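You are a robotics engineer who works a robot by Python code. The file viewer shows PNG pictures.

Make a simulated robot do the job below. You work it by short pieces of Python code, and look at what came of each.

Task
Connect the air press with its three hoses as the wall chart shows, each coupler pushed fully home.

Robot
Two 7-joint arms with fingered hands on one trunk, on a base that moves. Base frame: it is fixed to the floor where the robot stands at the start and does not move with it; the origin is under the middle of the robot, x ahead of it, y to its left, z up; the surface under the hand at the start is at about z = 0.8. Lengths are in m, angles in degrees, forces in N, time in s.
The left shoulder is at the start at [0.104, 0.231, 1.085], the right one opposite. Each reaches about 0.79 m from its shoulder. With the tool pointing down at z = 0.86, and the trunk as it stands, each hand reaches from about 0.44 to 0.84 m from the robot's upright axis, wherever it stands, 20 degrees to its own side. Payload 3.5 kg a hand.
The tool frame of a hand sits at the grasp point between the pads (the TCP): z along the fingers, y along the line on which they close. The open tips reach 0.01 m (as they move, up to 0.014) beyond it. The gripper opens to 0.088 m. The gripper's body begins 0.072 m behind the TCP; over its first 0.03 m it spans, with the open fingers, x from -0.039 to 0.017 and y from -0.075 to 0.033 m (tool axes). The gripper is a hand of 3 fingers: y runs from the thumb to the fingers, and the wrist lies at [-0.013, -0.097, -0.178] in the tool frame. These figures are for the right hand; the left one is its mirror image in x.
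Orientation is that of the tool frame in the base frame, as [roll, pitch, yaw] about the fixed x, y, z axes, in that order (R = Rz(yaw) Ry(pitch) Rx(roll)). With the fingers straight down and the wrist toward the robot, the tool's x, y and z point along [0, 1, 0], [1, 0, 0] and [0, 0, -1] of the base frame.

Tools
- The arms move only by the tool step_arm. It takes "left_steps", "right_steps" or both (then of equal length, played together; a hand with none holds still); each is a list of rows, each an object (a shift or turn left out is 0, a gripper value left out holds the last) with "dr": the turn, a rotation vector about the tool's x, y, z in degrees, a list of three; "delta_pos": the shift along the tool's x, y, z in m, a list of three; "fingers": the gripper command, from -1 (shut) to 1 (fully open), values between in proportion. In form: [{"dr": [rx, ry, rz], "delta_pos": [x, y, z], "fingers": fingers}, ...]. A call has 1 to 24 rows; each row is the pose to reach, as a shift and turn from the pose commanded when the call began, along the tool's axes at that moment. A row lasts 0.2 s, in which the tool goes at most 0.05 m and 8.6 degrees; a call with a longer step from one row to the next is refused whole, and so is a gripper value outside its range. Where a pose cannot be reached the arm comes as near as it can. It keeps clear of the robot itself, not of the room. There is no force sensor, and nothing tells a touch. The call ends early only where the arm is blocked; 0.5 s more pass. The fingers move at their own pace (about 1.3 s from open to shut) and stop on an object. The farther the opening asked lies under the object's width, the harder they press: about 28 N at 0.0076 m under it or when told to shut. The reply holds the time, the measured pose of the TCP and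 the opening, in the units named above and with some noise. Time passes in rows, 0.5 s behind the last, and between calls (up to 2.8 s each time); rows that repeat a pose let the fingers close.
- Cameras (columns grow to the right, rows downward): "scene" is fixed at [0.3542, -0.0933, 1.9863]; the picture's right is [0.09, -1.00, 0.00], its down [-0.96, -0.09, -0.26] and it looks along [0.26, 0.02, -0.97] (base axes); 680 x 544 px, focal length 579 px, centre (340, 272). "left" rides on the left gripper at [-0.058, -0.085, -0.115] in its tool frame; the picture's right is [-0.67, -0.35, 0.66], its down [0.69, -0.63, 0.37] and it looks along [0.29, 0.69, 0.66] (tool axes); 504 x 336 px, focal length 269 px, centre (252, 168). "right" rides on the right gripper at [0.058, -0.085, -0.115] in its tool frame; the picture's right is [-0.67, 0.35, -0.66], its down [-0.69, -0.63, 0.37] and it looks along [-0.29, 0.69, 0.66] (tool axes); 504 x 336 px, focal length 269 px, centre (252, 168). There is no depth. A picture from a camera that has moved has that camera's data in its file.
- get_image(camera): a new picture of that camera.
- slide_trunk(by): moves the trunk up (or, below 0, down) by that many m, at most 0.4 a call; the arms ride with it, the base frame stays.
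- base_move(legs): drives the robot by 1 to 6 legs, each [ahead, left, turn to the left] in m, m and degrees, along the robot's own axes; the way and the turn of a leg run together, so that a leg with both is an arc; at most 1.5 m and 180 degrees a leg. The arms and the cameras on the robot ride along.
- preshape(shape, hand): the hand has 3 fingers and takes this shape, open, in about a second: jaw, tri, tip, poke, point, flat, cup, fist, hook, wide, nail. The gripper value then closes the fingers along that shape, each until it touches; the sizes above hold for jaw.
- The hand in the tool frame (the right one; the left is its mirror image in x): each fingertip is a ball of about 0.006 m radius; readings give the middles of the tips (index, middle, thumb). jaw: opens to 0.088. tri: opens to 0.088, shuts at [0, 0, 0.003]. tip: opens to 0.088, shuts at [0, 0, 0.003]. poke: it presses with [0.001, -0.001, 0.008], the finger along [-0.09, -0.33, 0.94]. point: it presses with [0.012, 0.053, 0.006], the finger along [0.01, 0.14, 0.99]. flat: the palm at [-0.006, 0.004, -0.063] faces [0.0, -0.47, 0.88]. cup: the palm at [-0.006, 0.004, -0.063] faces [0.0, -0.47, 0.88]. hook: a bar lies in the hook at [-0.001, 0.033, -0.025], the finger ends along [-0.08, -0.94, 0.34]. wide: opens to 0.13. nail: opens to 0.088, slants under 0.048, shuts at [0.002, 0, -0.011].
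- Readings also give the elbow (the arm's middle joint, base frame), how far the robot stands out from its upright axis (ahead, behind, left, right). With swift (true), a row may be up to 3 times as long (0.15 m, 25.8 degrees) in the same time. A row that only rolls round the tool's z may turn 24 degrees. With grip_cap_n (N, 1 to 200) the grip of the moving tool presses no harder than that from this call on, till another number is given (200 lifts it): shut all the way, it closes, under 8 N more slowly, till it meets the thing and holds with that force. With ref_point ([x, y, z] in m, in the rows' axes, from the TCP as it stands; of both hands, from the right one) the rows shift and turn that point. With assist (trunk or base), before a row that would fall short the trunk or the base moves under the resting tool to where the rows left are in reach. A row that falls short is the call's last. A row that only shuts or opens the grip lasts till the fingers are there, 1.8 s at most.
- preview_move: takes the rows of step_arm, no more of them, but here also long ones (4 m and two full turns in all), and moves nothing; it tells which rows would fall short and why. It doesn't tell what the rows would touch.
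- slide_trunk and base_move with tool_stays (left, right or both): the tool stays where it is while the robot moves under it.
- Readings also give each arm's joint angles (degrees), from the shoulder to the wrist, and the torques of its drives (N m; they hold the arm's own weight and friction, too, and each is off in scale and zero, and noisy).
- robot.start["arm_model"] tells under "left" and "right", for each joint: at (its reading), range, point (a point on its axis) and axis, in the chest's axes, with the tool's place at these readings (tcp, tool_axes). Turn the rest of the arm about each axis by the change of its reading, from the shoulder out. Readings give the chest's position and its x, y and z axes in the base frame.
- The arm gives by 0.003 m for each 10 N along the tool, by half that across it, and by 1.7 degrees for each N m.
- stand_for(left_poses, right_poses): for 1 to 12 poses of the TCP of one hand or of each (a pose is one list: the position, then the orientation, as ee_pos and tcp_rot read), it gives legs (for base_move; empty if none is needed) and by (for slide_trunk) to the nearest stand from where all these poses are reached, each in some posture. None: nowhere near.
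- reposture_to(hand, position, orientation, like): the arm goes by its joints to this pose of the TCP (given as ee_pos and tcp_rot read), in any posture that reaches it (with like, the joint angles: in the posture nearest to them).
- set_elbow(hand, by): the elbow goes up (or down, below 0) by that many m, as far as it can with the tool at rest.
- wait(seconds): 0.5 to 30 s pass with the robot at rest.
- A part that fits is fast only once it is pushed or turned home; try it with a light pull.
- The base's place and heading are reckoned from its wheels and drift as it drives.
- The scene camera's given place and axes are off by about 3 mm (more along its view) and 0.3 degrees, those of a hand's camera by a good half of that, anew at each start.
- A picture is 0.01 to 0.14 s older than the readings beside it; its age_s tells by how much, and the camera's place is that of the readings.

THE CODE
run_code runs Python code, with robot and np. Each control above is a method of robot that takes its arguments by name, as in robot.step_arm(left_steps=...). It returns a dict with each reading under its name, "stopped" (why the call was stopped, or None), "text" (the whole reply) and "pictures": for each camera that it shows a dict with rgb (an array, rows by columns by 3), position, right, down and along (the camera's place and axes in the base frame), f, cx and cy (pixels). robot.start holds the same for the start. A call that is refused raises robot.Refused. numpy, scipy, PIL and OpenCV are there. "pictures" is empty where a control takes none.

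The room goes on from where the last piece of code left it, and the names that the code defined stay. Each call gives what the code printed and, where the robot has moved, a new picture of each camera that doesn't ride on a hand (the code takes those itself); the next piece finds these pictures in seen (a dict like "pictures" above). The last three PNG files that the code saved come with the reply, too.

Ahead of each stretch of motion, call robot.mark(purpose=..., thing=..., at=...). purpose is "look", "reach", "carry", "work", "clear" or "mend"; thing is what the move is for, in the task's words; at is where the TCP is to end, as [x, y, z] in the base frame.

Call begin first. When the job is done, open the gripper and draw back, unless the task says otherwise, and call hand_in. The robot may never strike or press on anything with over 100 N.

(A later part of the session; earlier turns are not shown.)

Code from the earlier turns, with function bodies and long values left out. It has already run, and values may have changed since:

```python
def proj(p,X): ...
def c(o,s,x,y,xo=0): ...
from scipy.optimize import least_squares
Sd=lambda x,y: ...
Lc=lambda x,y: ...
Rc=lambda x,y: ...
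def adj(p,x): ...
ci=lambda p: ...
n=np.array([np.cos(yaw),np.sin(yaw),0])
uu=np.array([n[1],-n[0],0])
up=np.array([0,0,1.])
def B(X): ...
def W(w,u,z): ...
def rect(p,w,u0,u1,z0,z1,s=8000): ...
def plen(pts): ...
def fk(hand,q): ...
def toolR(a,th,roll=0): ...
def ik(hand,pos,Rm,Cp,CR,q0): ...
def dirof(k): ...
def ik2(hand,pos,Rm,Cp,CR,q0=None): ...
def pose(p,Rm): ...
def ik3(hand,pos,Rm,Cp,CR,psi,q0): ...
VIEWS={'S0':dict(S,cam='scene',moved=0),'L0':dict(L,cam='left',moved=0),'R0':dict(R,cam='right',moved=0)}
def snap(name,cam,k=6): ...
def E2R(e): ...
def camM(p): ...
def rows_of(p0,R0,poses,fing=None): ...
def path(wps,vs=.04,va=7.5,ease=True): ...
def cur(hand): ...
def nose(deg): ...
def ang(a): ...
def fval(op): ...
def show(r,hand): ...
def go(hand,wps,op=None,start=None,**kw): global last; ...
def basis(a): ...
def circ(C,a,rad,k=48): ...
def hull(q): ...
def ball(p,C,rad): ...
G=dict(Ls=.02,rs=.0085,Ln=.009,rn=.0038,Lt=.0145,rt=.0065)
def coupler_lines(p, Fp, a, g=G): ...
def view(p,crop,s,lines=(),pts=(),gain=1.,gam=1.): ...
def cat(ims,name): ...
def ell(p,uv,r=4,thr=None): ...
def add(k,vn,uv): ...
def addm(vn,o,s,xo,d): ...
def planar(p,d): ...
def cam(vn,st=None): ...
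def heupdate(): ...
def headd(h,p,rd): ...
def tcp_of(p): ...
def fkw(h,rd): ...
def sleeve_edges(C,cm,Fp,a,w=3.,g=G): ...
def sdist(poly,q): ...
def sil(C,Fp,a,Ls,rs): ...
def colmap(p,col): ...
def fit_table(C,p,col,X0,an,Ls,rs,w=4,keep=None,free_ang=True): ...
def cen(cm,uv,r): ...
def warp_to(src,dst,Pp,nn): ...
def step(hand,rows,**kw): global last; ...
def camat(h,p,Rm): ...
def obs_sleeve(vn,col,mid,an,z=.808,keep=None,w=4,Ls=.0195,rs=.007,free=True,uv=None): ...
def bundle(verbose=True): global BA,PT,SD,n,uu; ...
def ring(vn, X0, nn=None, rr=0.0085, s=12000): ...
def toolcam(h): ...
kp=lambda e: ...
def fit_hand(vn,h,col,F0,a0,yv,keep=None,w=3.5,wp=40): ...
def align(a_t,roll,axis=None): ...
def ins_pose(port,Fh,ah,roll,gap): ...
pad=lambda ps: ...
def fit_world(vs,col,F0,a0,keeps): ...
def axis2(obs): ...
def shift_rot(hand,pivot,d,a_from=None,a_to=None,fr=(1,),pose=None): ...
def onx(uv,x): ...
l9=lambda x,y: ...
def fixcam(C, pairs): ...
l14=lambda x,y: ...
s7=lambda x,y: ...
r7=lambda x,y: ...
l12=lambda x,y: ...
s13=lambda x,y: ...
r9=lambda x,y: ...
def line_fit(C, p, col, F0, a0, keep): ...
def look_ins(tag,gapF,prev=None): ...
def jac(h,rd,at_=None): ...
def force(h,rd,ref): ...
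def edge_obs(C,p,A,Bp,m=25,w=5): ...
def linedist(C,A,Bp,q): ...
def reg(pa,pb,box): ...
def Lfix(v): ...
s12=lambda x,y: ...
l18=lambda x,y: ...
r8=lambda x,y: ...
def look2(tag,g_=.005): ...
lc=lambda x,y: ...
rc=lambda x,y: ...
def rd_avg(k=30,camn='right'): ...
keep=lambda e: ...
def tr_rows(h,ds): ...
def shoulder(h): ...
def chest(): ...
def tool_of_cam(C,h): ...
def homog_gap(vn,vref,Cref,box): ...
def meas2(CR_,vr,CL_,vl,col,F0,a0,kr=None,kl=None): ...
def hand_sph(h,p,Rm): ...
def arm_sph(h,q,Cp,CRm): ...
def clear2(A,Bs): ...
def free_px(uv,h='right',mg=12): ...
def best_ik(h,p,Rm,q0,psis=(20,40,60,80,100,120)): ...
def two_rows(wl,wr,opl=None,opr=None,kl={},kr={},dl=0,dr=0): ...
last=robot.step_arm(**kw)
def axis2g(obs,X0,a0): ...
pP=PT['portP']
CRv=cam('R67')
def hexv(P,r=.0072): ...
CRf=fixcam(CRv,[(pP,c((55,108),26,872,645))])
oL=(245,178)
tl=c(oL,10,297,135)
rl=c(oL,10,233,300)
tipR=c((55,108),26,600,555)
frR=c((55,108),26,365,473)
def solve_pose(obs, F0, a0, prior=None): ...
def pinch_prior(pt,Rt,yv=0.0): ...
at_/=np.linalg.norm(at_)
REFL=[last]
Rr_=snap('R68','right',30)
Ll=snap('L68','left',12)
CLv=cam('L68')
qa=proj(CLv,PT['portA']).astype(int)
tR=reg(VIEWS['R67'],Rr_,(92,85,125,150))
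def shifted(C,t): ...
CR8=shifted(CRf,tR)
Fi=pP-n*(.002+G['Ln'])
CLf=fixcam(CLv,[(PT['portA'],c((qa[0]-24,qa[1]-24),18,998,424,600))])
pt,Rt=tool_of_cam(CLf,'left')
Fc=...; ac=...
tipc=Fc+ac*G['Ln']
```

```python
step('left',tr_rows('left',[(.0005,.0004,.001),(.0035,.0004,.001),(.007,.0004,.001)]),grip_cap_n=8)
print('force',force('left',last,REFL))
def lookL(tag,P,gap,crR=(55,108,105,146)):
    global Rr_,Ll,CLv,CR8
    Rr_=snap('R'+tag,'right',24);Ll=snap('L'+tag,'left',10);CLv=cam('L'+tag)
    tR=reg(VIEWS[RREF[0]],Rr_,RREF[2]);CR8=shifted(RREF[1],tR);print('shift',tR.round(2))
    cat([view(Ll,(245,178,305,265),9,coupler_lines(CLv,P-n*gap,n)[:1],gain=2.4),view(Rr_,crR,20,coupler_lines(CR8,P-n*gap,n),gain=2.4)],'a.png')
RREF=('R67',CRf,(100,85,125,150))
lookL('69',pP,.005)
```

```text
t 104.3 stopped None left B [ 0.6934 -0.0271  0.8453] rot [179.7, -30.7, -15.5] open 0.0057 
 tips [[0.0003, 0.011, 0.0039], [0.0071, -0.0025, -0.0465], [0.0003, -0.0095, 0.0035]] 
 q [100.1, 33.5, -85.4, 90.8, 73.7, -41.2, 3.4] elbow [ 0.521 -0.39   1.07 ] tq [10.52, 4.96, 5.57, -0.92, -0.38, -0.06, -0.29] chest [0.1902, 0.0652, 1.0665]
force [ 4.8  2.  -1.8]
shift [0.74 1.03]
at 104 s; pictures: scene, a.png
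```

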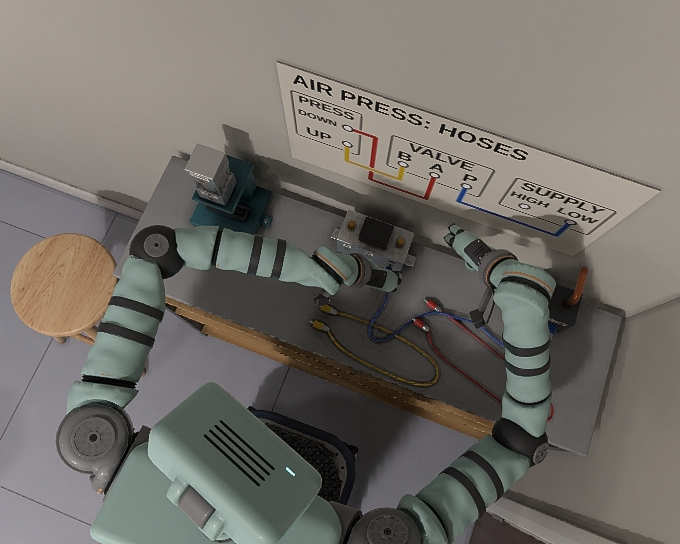

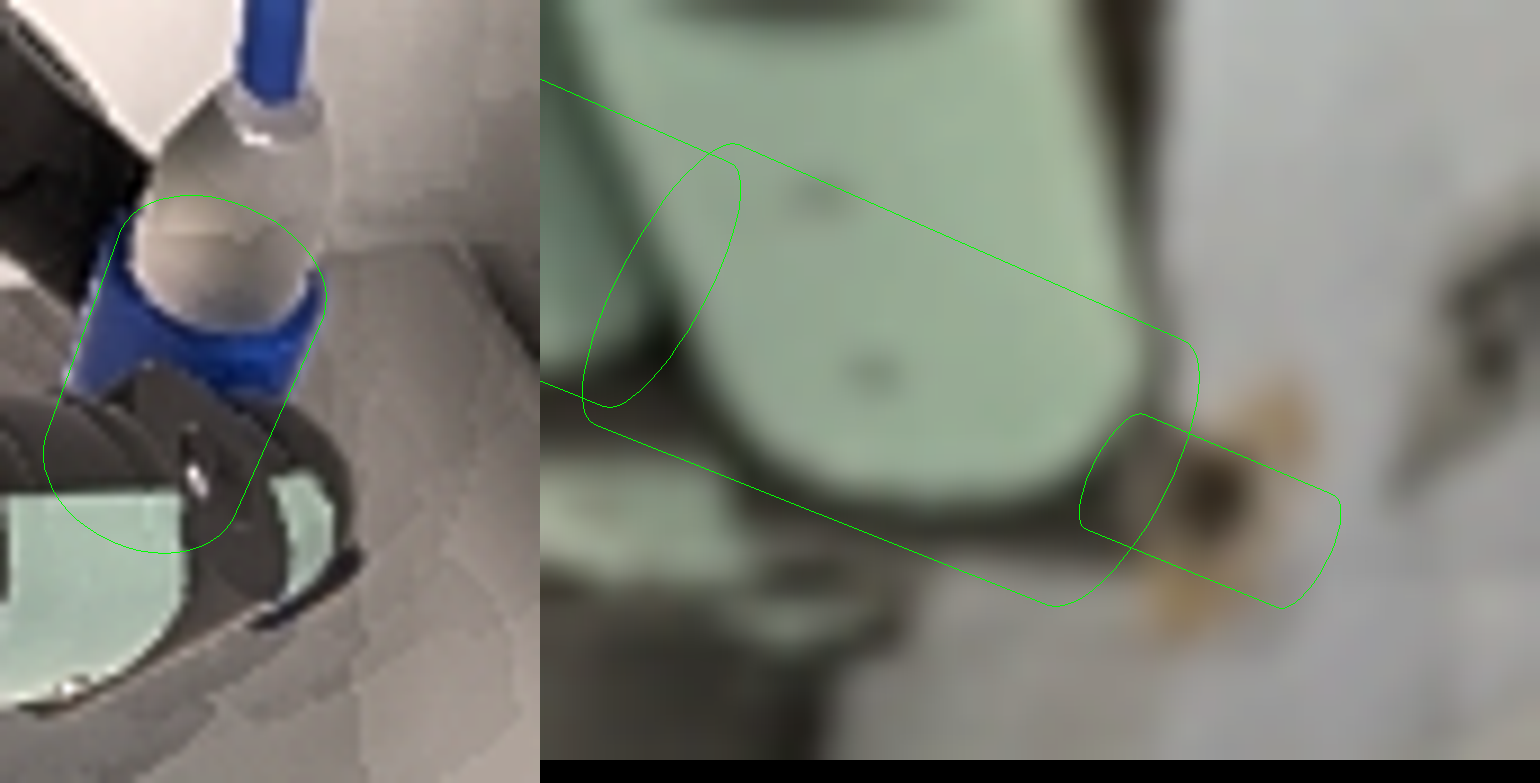

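```python
def dark_centre(p,uv,r=9):
    g=p['rgb'].astype(float).mean(2);uv=np.array(uv,float)
    for it in range(4):
        yy,xx=np.mgrid[0:g.shape[0],0:g.shape[1]];m=(xx+.5-uv[0])**2+(yy+.5-uv[1])**2<r*r
        lo=np.percentile(g[m],8);hi=np.percentile(g[m],85);w=np.clip(((lo+hi)/2-g)/(hi-lo)*4+.5,0,1)*m
        uv=np.array([(w*(xx+.5)).sum(),(w*(yy+.5)).sum()])/w.sum()
    return uv
print(dark_centre(VIEWS['L68'],c((qa[0]-24,qa[1]-24),18,998,424,600)),c((qa[0]-24,qa[1]-24),18,998,424,600))
FE={'ref':'L68','tl':c(oL,10,304,131),'rl':c(oL,10,246,292)}
def tail_feats(vn):
    a=reg(VIEWS[FE['ref']],VIEWS[vn],(int(FE['tl'][0])-9,int(FE['tl'][1])-6,int(FE['tl'][0])+5,int(FE['tl'][1])+6))
    b=reg(VIEWS[FE['ref']],VIEWS[vn],(int(FE['rl'][0])-15,int(FE['rl'][1])-3,int(FE['rl'][0])+14,int(FE['rl'][1])+10))
    return FE['tl']+a,FE['rl']+b
def in_port(vn,P,LM):
    C=cam(vn);Cf=fixcam(C,[(X,dark_centre(VIEWS[vn],proj(C,X))) for X in LM]);pt,Rt=tool_of_cam(Cf,'left')
    tl,rl=tail_feats(vn)
    def pr(F_,a):
        X=F_+a*((P-F_)@n)/(a@n)-P
        return [X@uu/.0003,X[2]/.0003,(((F_-a*.0115-pt)@Rt[:,1])-.0008)/.0008]
    Fc,ac=solve_pose([(Cf,-.0326,tl,.3,1.),(Cf,-.0191,rl,.3,.7)],P-n*.005,n,pr)
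    print('gap mm',round((P-Fc)@n*1e3,1),'yaw',round(ang(ac),1),'pitch',round(np.degrees(np.arcsin(ac[2])),1),'pinch-axis',B(Fc-ac*.0115-P).round(4),'in tool',(Rt.T@(Fc-ac*.0115-pt)).round(4),'tcp',B(pt-P).round(4));return Cf,Fc,ac
Cf,Fc,ac=in_port('L69',pP,[PT['portA']])
cat([view(VIEWS['L69'],(245,178,305,265),10,coupler_lines(Cf,Fc,ac),gain=2.4),view(VIEWS['L69'],(245,178,305,265),10,coupler_lines(Cf,pP-n*((pP-Fc)@n),n),gain=2.4)],'a.png')
```

```text
[288.6697 318.975 ] [288.1111 319.5556]
cam fix mm [-1.  -0.4  0.4] [ 0.02 -0.04  0.02] res [-0. -0.]
res [-0.3 -1.4  0.2  2.1  0.8  1.  -0.2]
gap mm 7.2 yaw -0.2 pitch -3.1 pinch-axis [-0.0186  0.0002  0.0013] in tool [-0.0024  0.0007  0.0041] tcp [-0.0187 -0.0005  0.0061]
at 104 s; pictures: a.png
```

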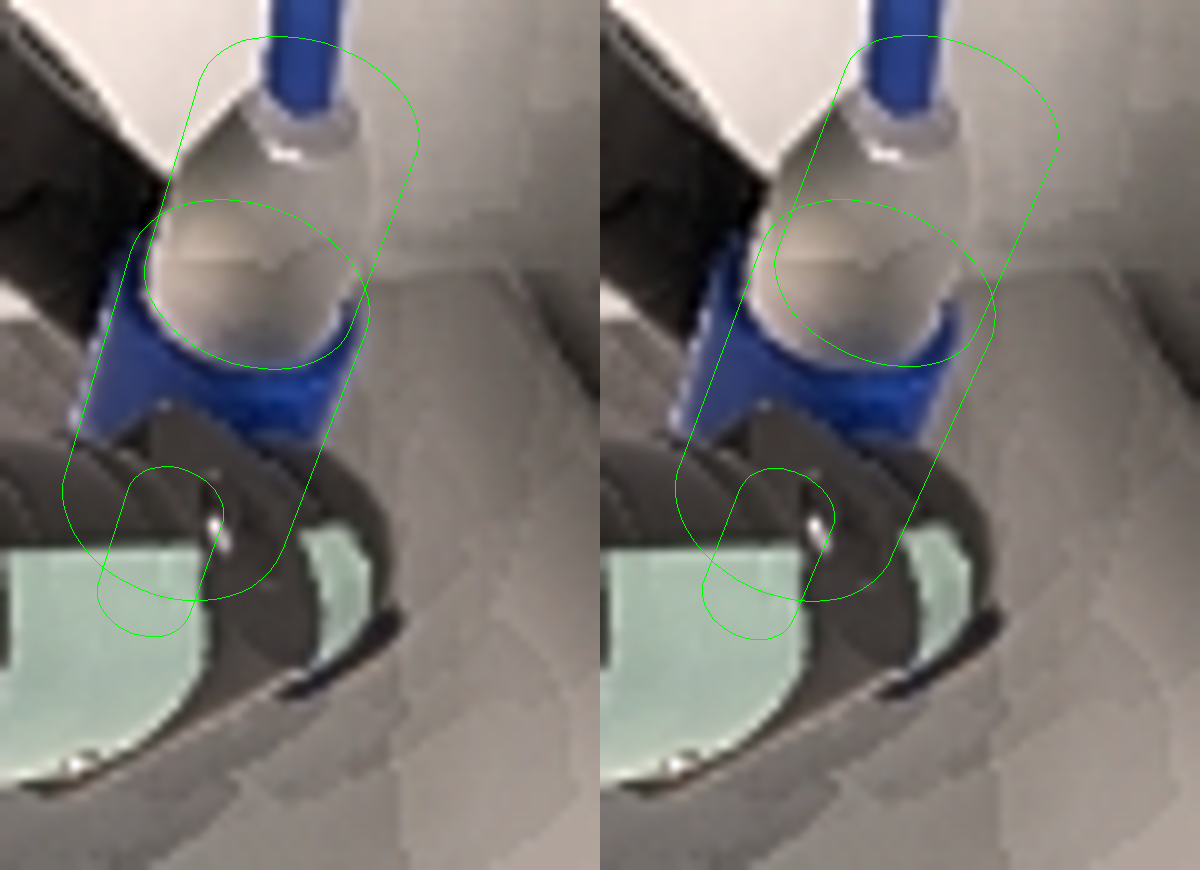

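```python
step('left',tr_rows('left',[(-.001,0,-.0012),(.001,0,-.002),(.004,0,-.0024)]),grip_cap_n=12)
print('force',force('left',last,REFL))
Rr_=snap('R70','right',24);Ll=snap('L70','left',10)
Cf,Fc,ac=in_port('L70',pP,[PT['portA']]);CR8=shifted(CRf,reg(VIEWS['R67'],Rr_,RREF[2]))
cat([view(Ll,(245,178,305,265),9,coupler_lines(Cf,pP-n*((pP-Fc)@n),n),gain=2.4),view(Rr_,(55,108,105,146),20,coupler_lines(CR8,Fc,ac),gain=2.4)],'a.png')
```

```text
t 105.4 stopped None left B [ 0.6975 -0.0271  0.8438] rot [179.6, -30.6, -15.5] open 0.0057 
 tips [[-0.0026, 0.0112, 0.004], [0.0073, -0.0019, -0.0489], [-0.0012, -0.0092, 0.003]] 
 q [100.0, 33.2, -85.5, 89.8, 74.5, -40.6, 2.3] elbow [ 0.522 -0.39   1.071] tq [11.17, 4.94, 5.72, -1.97, -0.59, -0.19, -0.38] chest [0.1897, 0.0657, 1.0665]
force [ 7.   2.4 -2.1]
cam fix mm [-1.  -0.2  0.3] [ 0.01 -0.03  0.02] res [-0. -0.]
res [-4.8  3.3  4.1 -4.5  0.  -1.9 -2.7]
gap mm 9.2 yaw -6.3 pitch -7.3 pinch-axis [-0.0205 -0.0023  0.002 ] in tool [-0.0051 -0.0014  0.0002] tcp [-0.0162 -0.0009  0.0049]
at 105 s; pictures: scene, a.png
```

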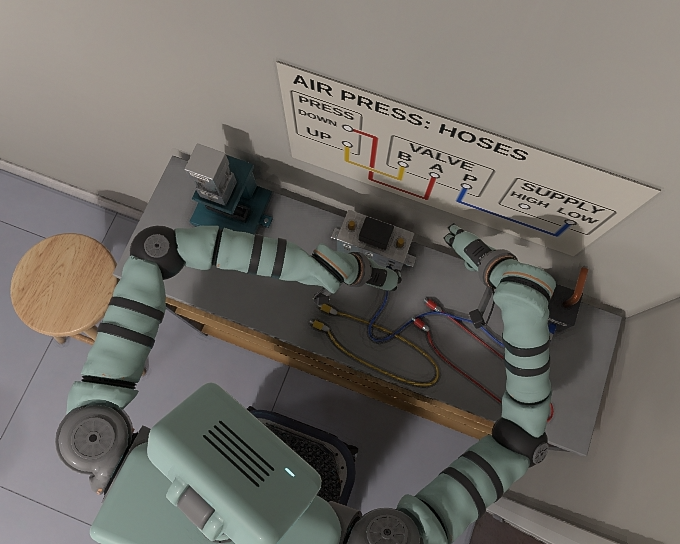

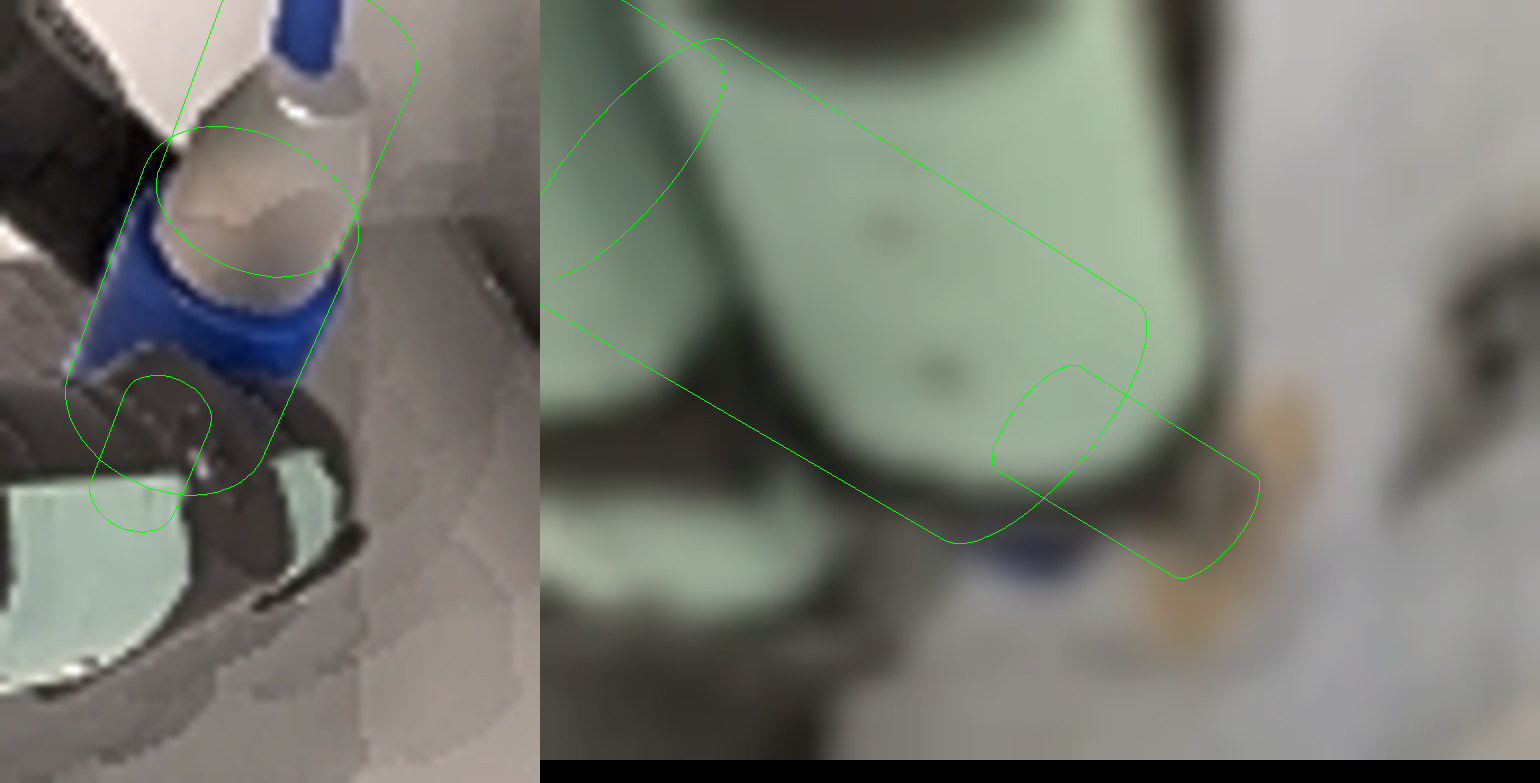

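```python
Fg=pP-n*.0067
cat([view(VIEWS['L70'],(245,175,300,230),15,coupler_lines(Cf,Fg,n),gain=2.6),view(VIEWS['R70'],(68,120,102,146),24,coupler_lines(CR8,Fg,n),gain=2.8)],'a.png')
```

```text
at 105 s; pictures: a.png
```

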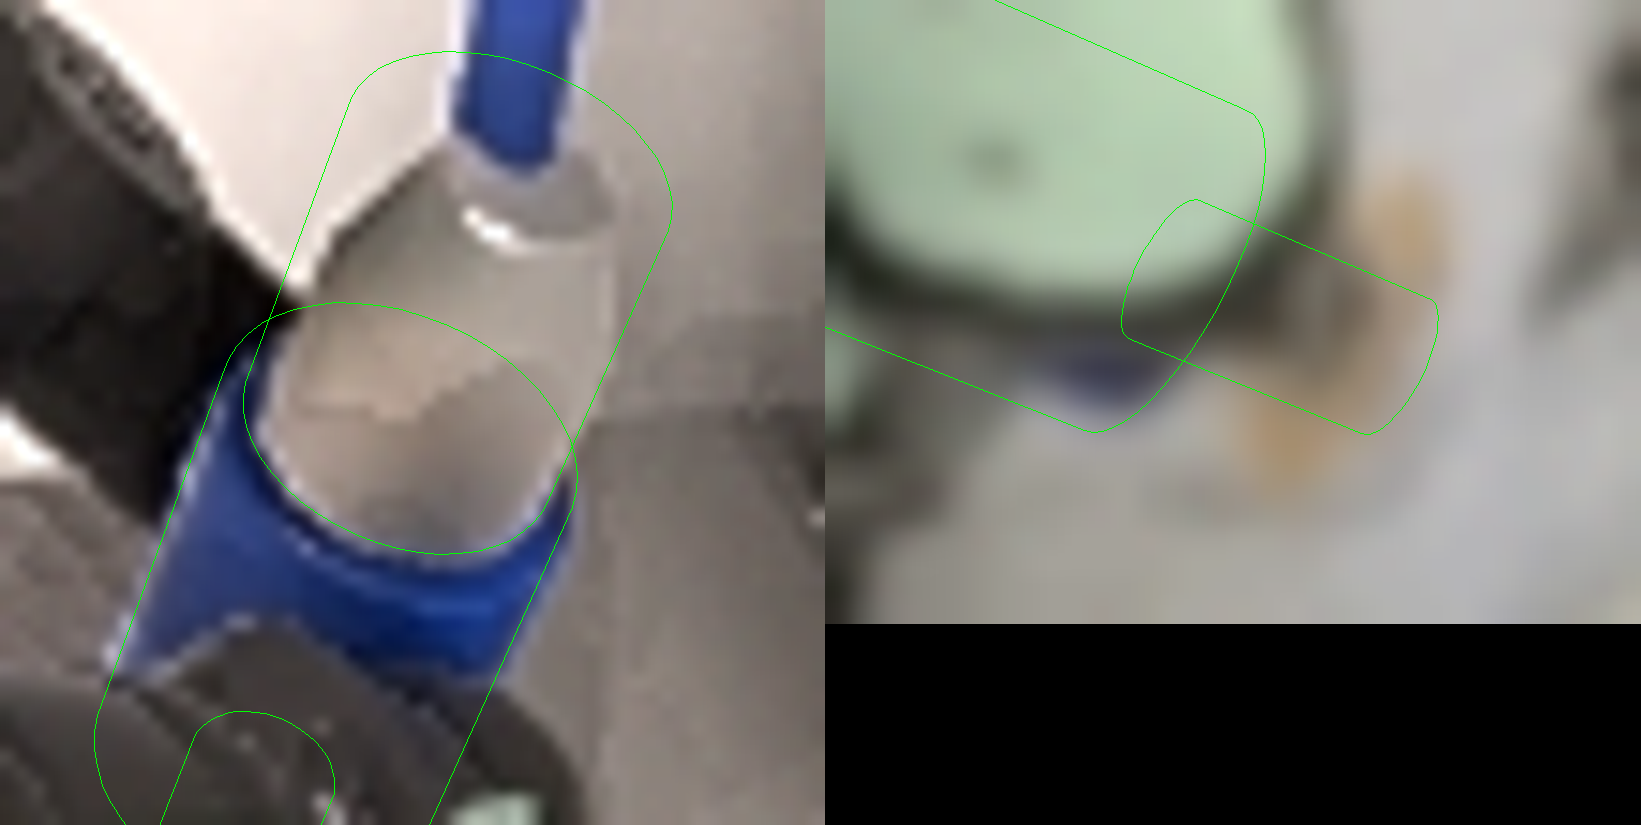

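```python
step('left',tr_rows('left',[(.003,0,-.0001),(.007,0,-.0004)]),grip_cap_n=20)
print('force',force('left',last,REFL))
def look_in(tag,P,LM,gap,crR):
    global Rr_,Ll,Cf,CR8
    Rr_=snap('R'+tag,'right',24);Ll=snap('L'+tag,'left',10);C=cam('L'+tag)
    Cf=fixcam(C,[(X,dark_centre(Ll,proj(C,X),7.5)) for X in LM]);CR8=shifted(RREF[1],reg(VIEWS[RREF[0]],Rr_,RREF[2]))
    print('tcp-port',B(tool_of_cam(Cf,'left')[0]-P).round(4))
    cat([view(Ll,(245,170,305,230),13,coupler_lines(Cf,P-n*gap,n),gain=2.6),view(Rr_,crR,22,coupler_lines(CR8,P-n*gap,n),gain=2.8)],'a.png')
look_in('71',pP,[PT['portA']],.003,(66,116,104,150))
```

```text
t 106.1 stopped None left B [ 0.7028 -0.0261  0.8427] rot [179.8, -30.6, -15.9] open 0.0057 
 tips [[0.0005, 0.0108, 0.0036], [0.0073, -0.0019, -0.0489], [-0.0019, -0.0089, 0.0034]] 
 q [100.0, 32.8, -85.6, 88.1, 76.1, -39.8, -0.2] elbow [ 0.521 -0.388  1.07 ] tq [10.54, 7.66, 5.31, -2.9, -1.01, -0.69, -0.45] chest [0.1891, 0.064, 1.0654]
force [ 9.2 -0.5 -1.8]
cam fix mm [ 0.1 -0.9  0.5] [ 0.04  0.   -0.01] res [ 0. -0.]
tcp-port [-0.0104  0.0008  0.0038]
at 106 s; pictures: scene, a.png
```

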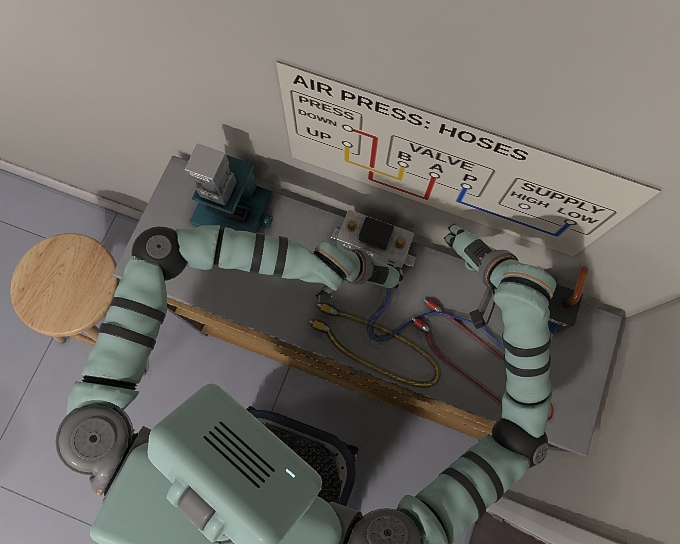

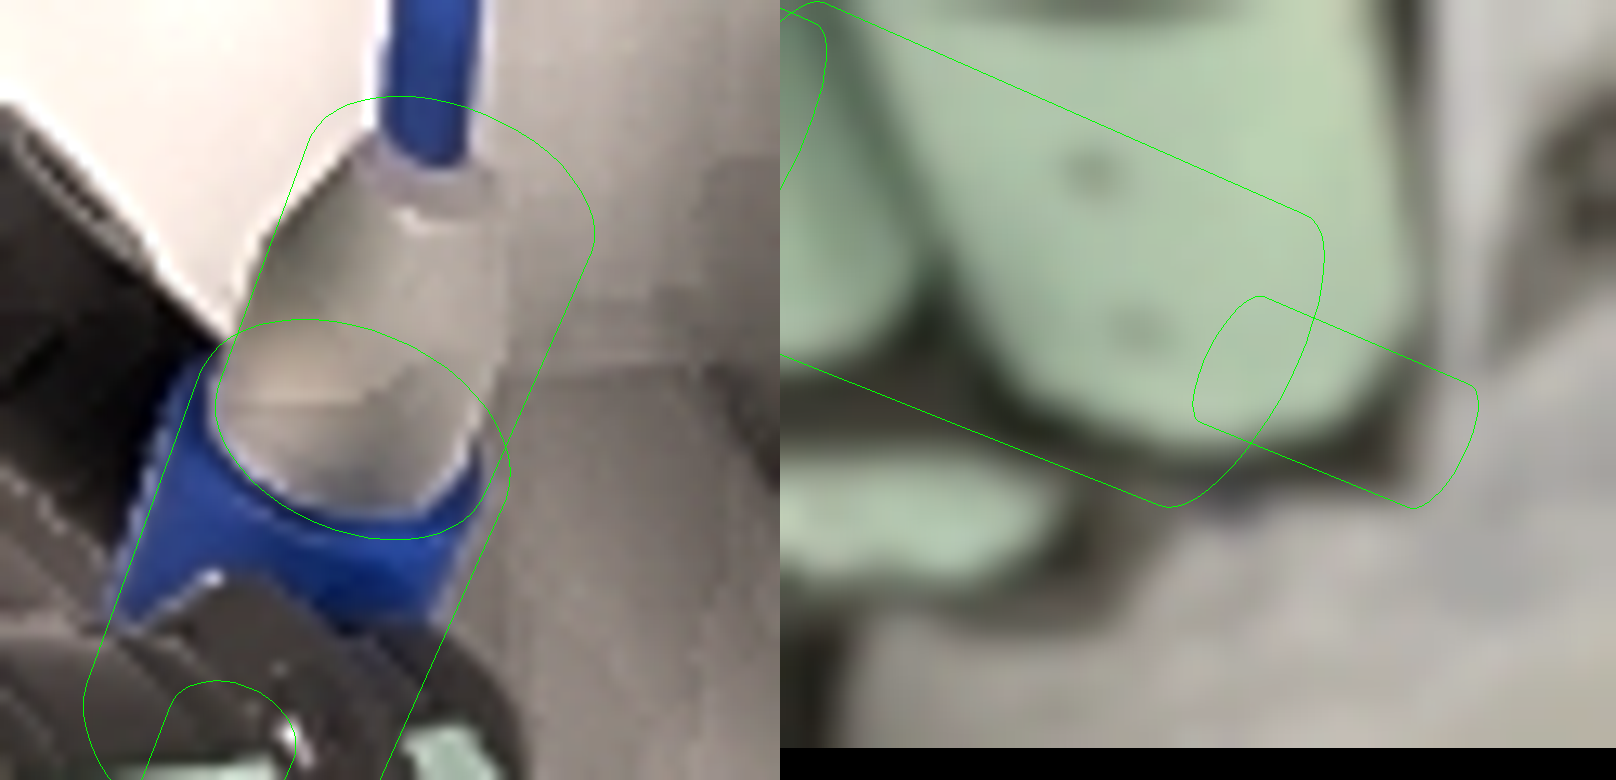

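```python
step('left',tr_rows('left',[(.001,-.002,-.0003),(.004,-.002,-.0004)]))
print('force',force('left',last,REFL))
look_in('72',pP,[PT['portA']],.0,(66,116,104,150))
```

```text
t 107.0 stopped None left B [ 0.7043 -0.0284  0.8436] rot [179.6, -30.4, -15.9] open 0.0058 
 tips [[-0.0008, 0.0117, 0.004], [0.0073, -0.0019, -0.0489], [-0.0033, -0.0094, 0.0021]] 
 q [100.0, 32.6, -85.7, 87.1, 77.3, -39.3, -1.8] elbow [ 0.522 -0.387  1.066] tq [11.36, 8.83, 5.26, -4.65, -1.53, -0.9, -0.68] chest [0.1876, 0.0653, 1.0664]
force [14.  -0.  -2.4]
cam fix mm [ 1.3 -0.2 -0.2] [ 0.    0.04 -0.02] res [ 0.1 -0. ]
tcp-port [-0.0078  0.0001  0.004 ]
at 107 s; pictures: scene, a.png
```

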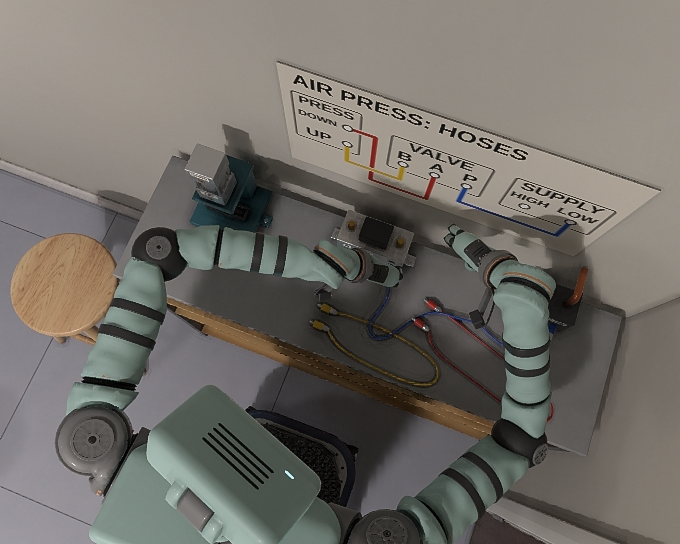

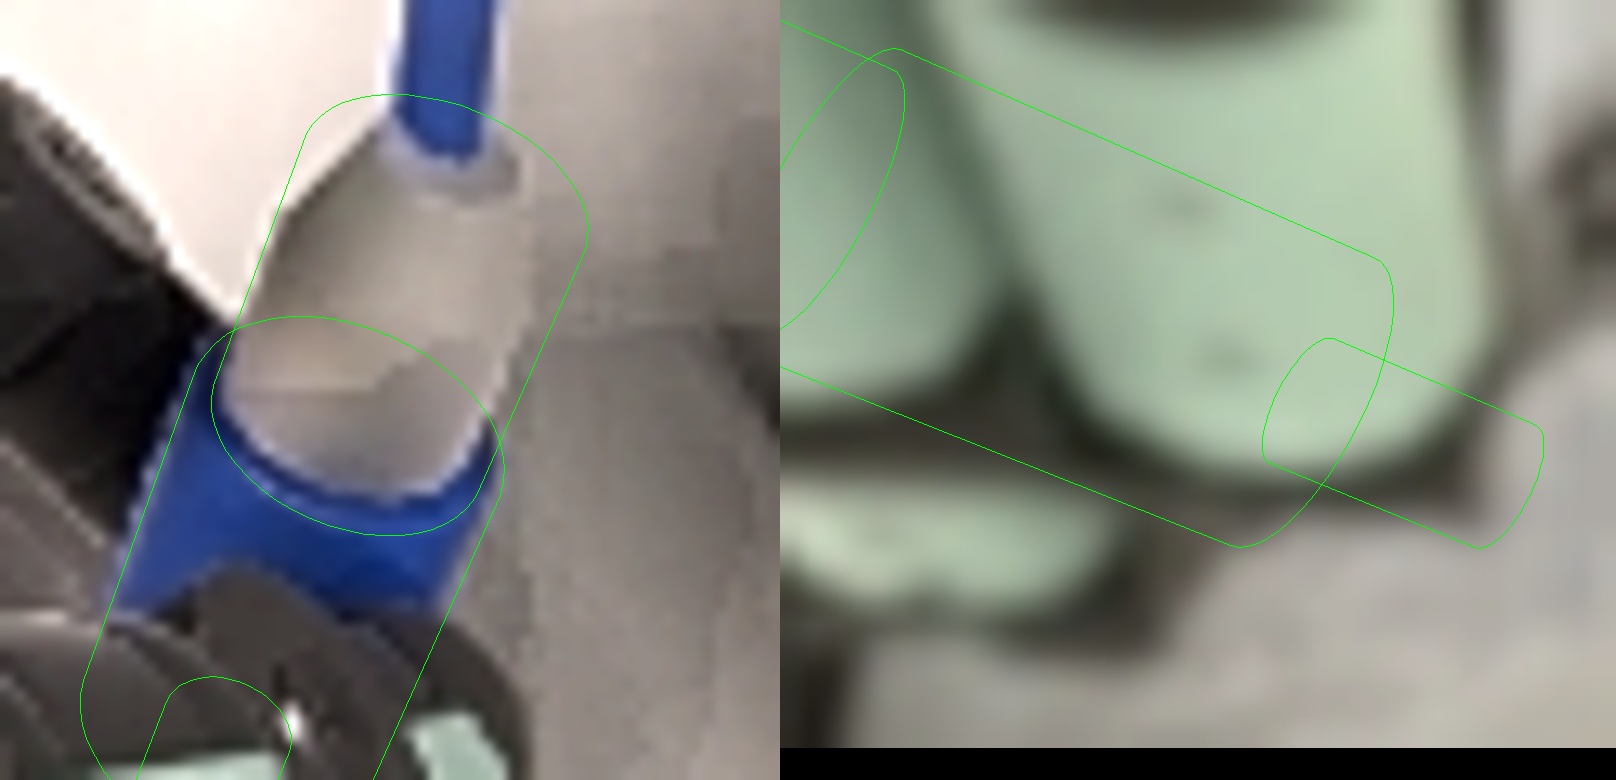

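```python
step('left',tr_rows('left',[(-.005,0,.0003),(-.010,.0003,.0008),(-.014,.0006,.0012)]))
print('force',force('left',last,REFL))
look_in('73',pP,[PT['portA']],.0,(66,116,104,150))
```

```text
t 108.0 stopped None left B [ 0.6989 -0.0295  0.8432] rot [179.8, -30.7, -15.5] open 0.0049 
 tips [[-0.0008, 0.0117, 0.004], [0.0073, -0.0019, -0.0489], [0.0027, -0.0077, 0.0013]] 
 q [99.8, 33.5, -85.3, 90.4, 73.4, -41.1, 3.2] elbow [ 0.52  -0.392  1.067] tq [9.64, 2.21, 5.68, 1.79, 0.61, 0.59, 0.1] chest [0.1935, 0.0646, 1.0662]
force [-3.1  2.3 -1.2]
cam fix mm [-0.2 -0.3  0.2] [ 0.01 -0.01  0.  ] res [-0. -0.]
tcp-port [-0.0129 -0.0022  0.0032]
at 108 s; pictures: scene, a.png
```

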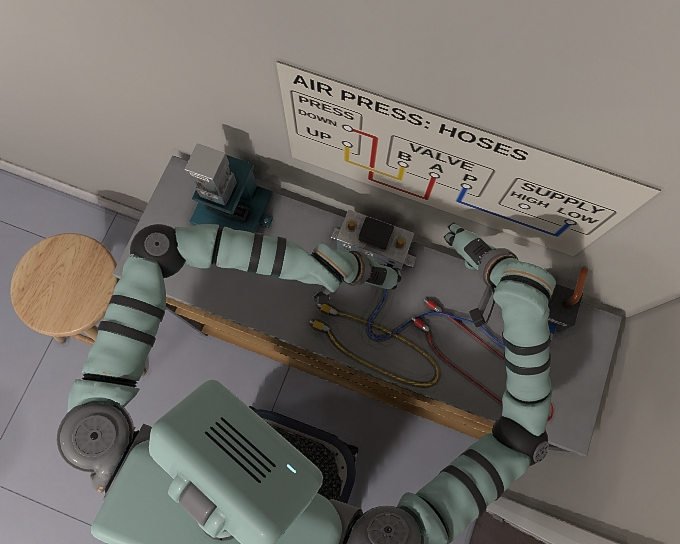

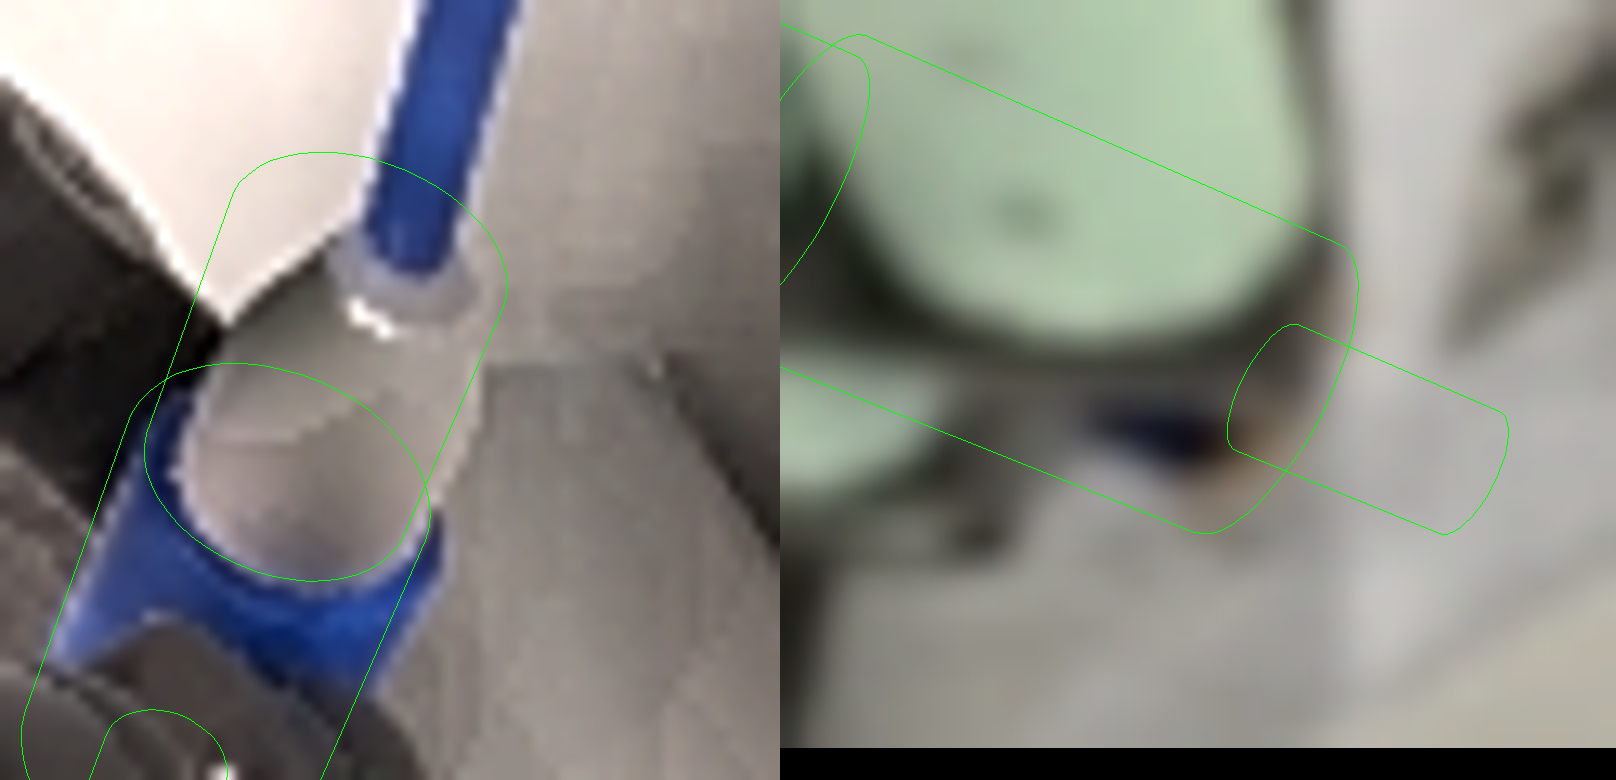

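```python
robot.mark(purpose='clear',thing='blue hose coupler in VALVE P',at=[float(v) for v in pP-n*.025])
rows=tr_rows('left',[(.001,.001,0),(-.003,.001,0),(-.008,.001,0)])
for r_ in rows:r_['fingers']=fval(.03)
step('left',rows)
look_in('74',pP,[PT['portA']],.0,(66,116,104,150))
cat([view(Ll,(235,170,305,275),8,coupler_lines(Cf,pP,n)[:1],gain=2.6),view(Rr_,(56,112,104,150),20,coupler_lines(CR8,pP,n)[:1],gain=2.8)],'a.png')
```

```text
t 109.0 stopped None left B [ 0.6905 -0.0271  0.8446] rot [179.8, -30.7, -15.6] open 0.0256 
 tips [[-0.0003, 0.0202, 0.0027], [0.0062, -0.0028, -0.0459], [0.0018, -0.0185, 0.0016]] 
 q [99.6, 33.8, -85.1, 92.4, 71.9, -42.2, 5.7] elbow [ 0.52  -0.395  1.068] tq [10.17, 3.56, 5.52, -0.45, 0.11, 0.18, -0.18] chest [0.1916, 0.0649, 1.0651]
cam fix mm [ 0.7 -1.   0.5] [ 0.04  0.02 -0.02] res [ 0. -0.]
tcp-port [-0.0233  0.      0.0037]
at 109 s; pictures: scene, a.png
```

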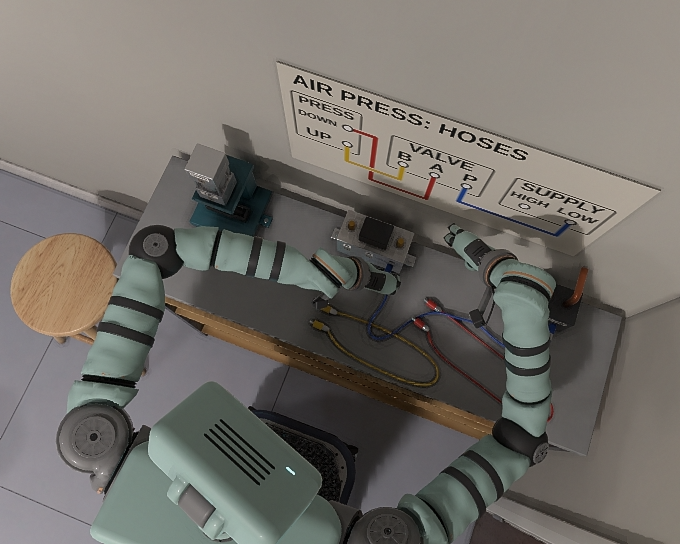

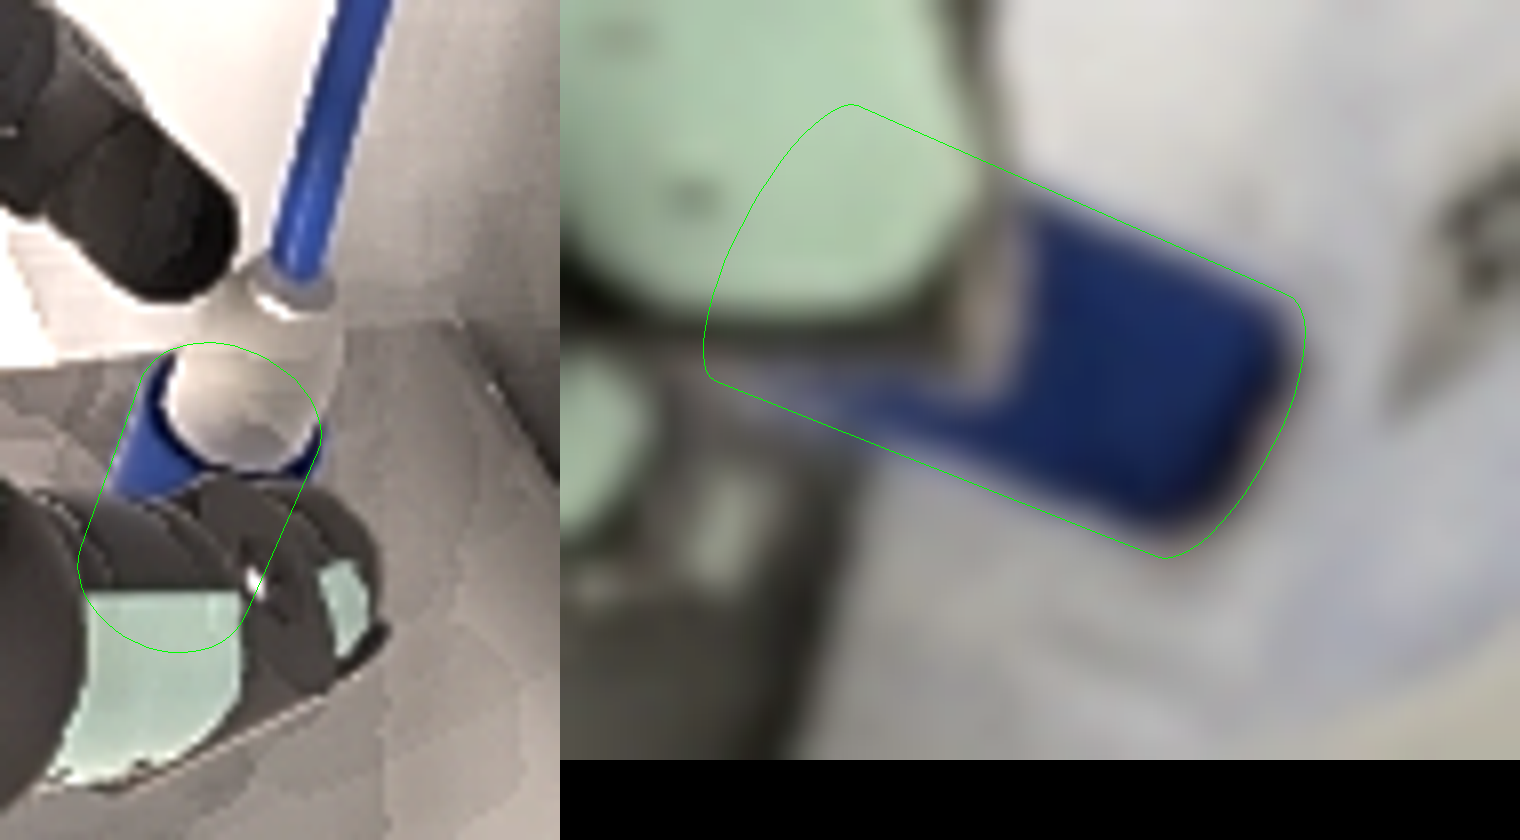

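```python
Ss_=snap('S74','scene',24)
cat([view(Ss_,(290,250,570,430),5,gain=1.6)],'a.png')
cat([view(VIEWS['L74'],(150,0,400,170),6,gain=1.6)],'b.png')
```

```text
at 109 s; pictures: a.png, b.png
```

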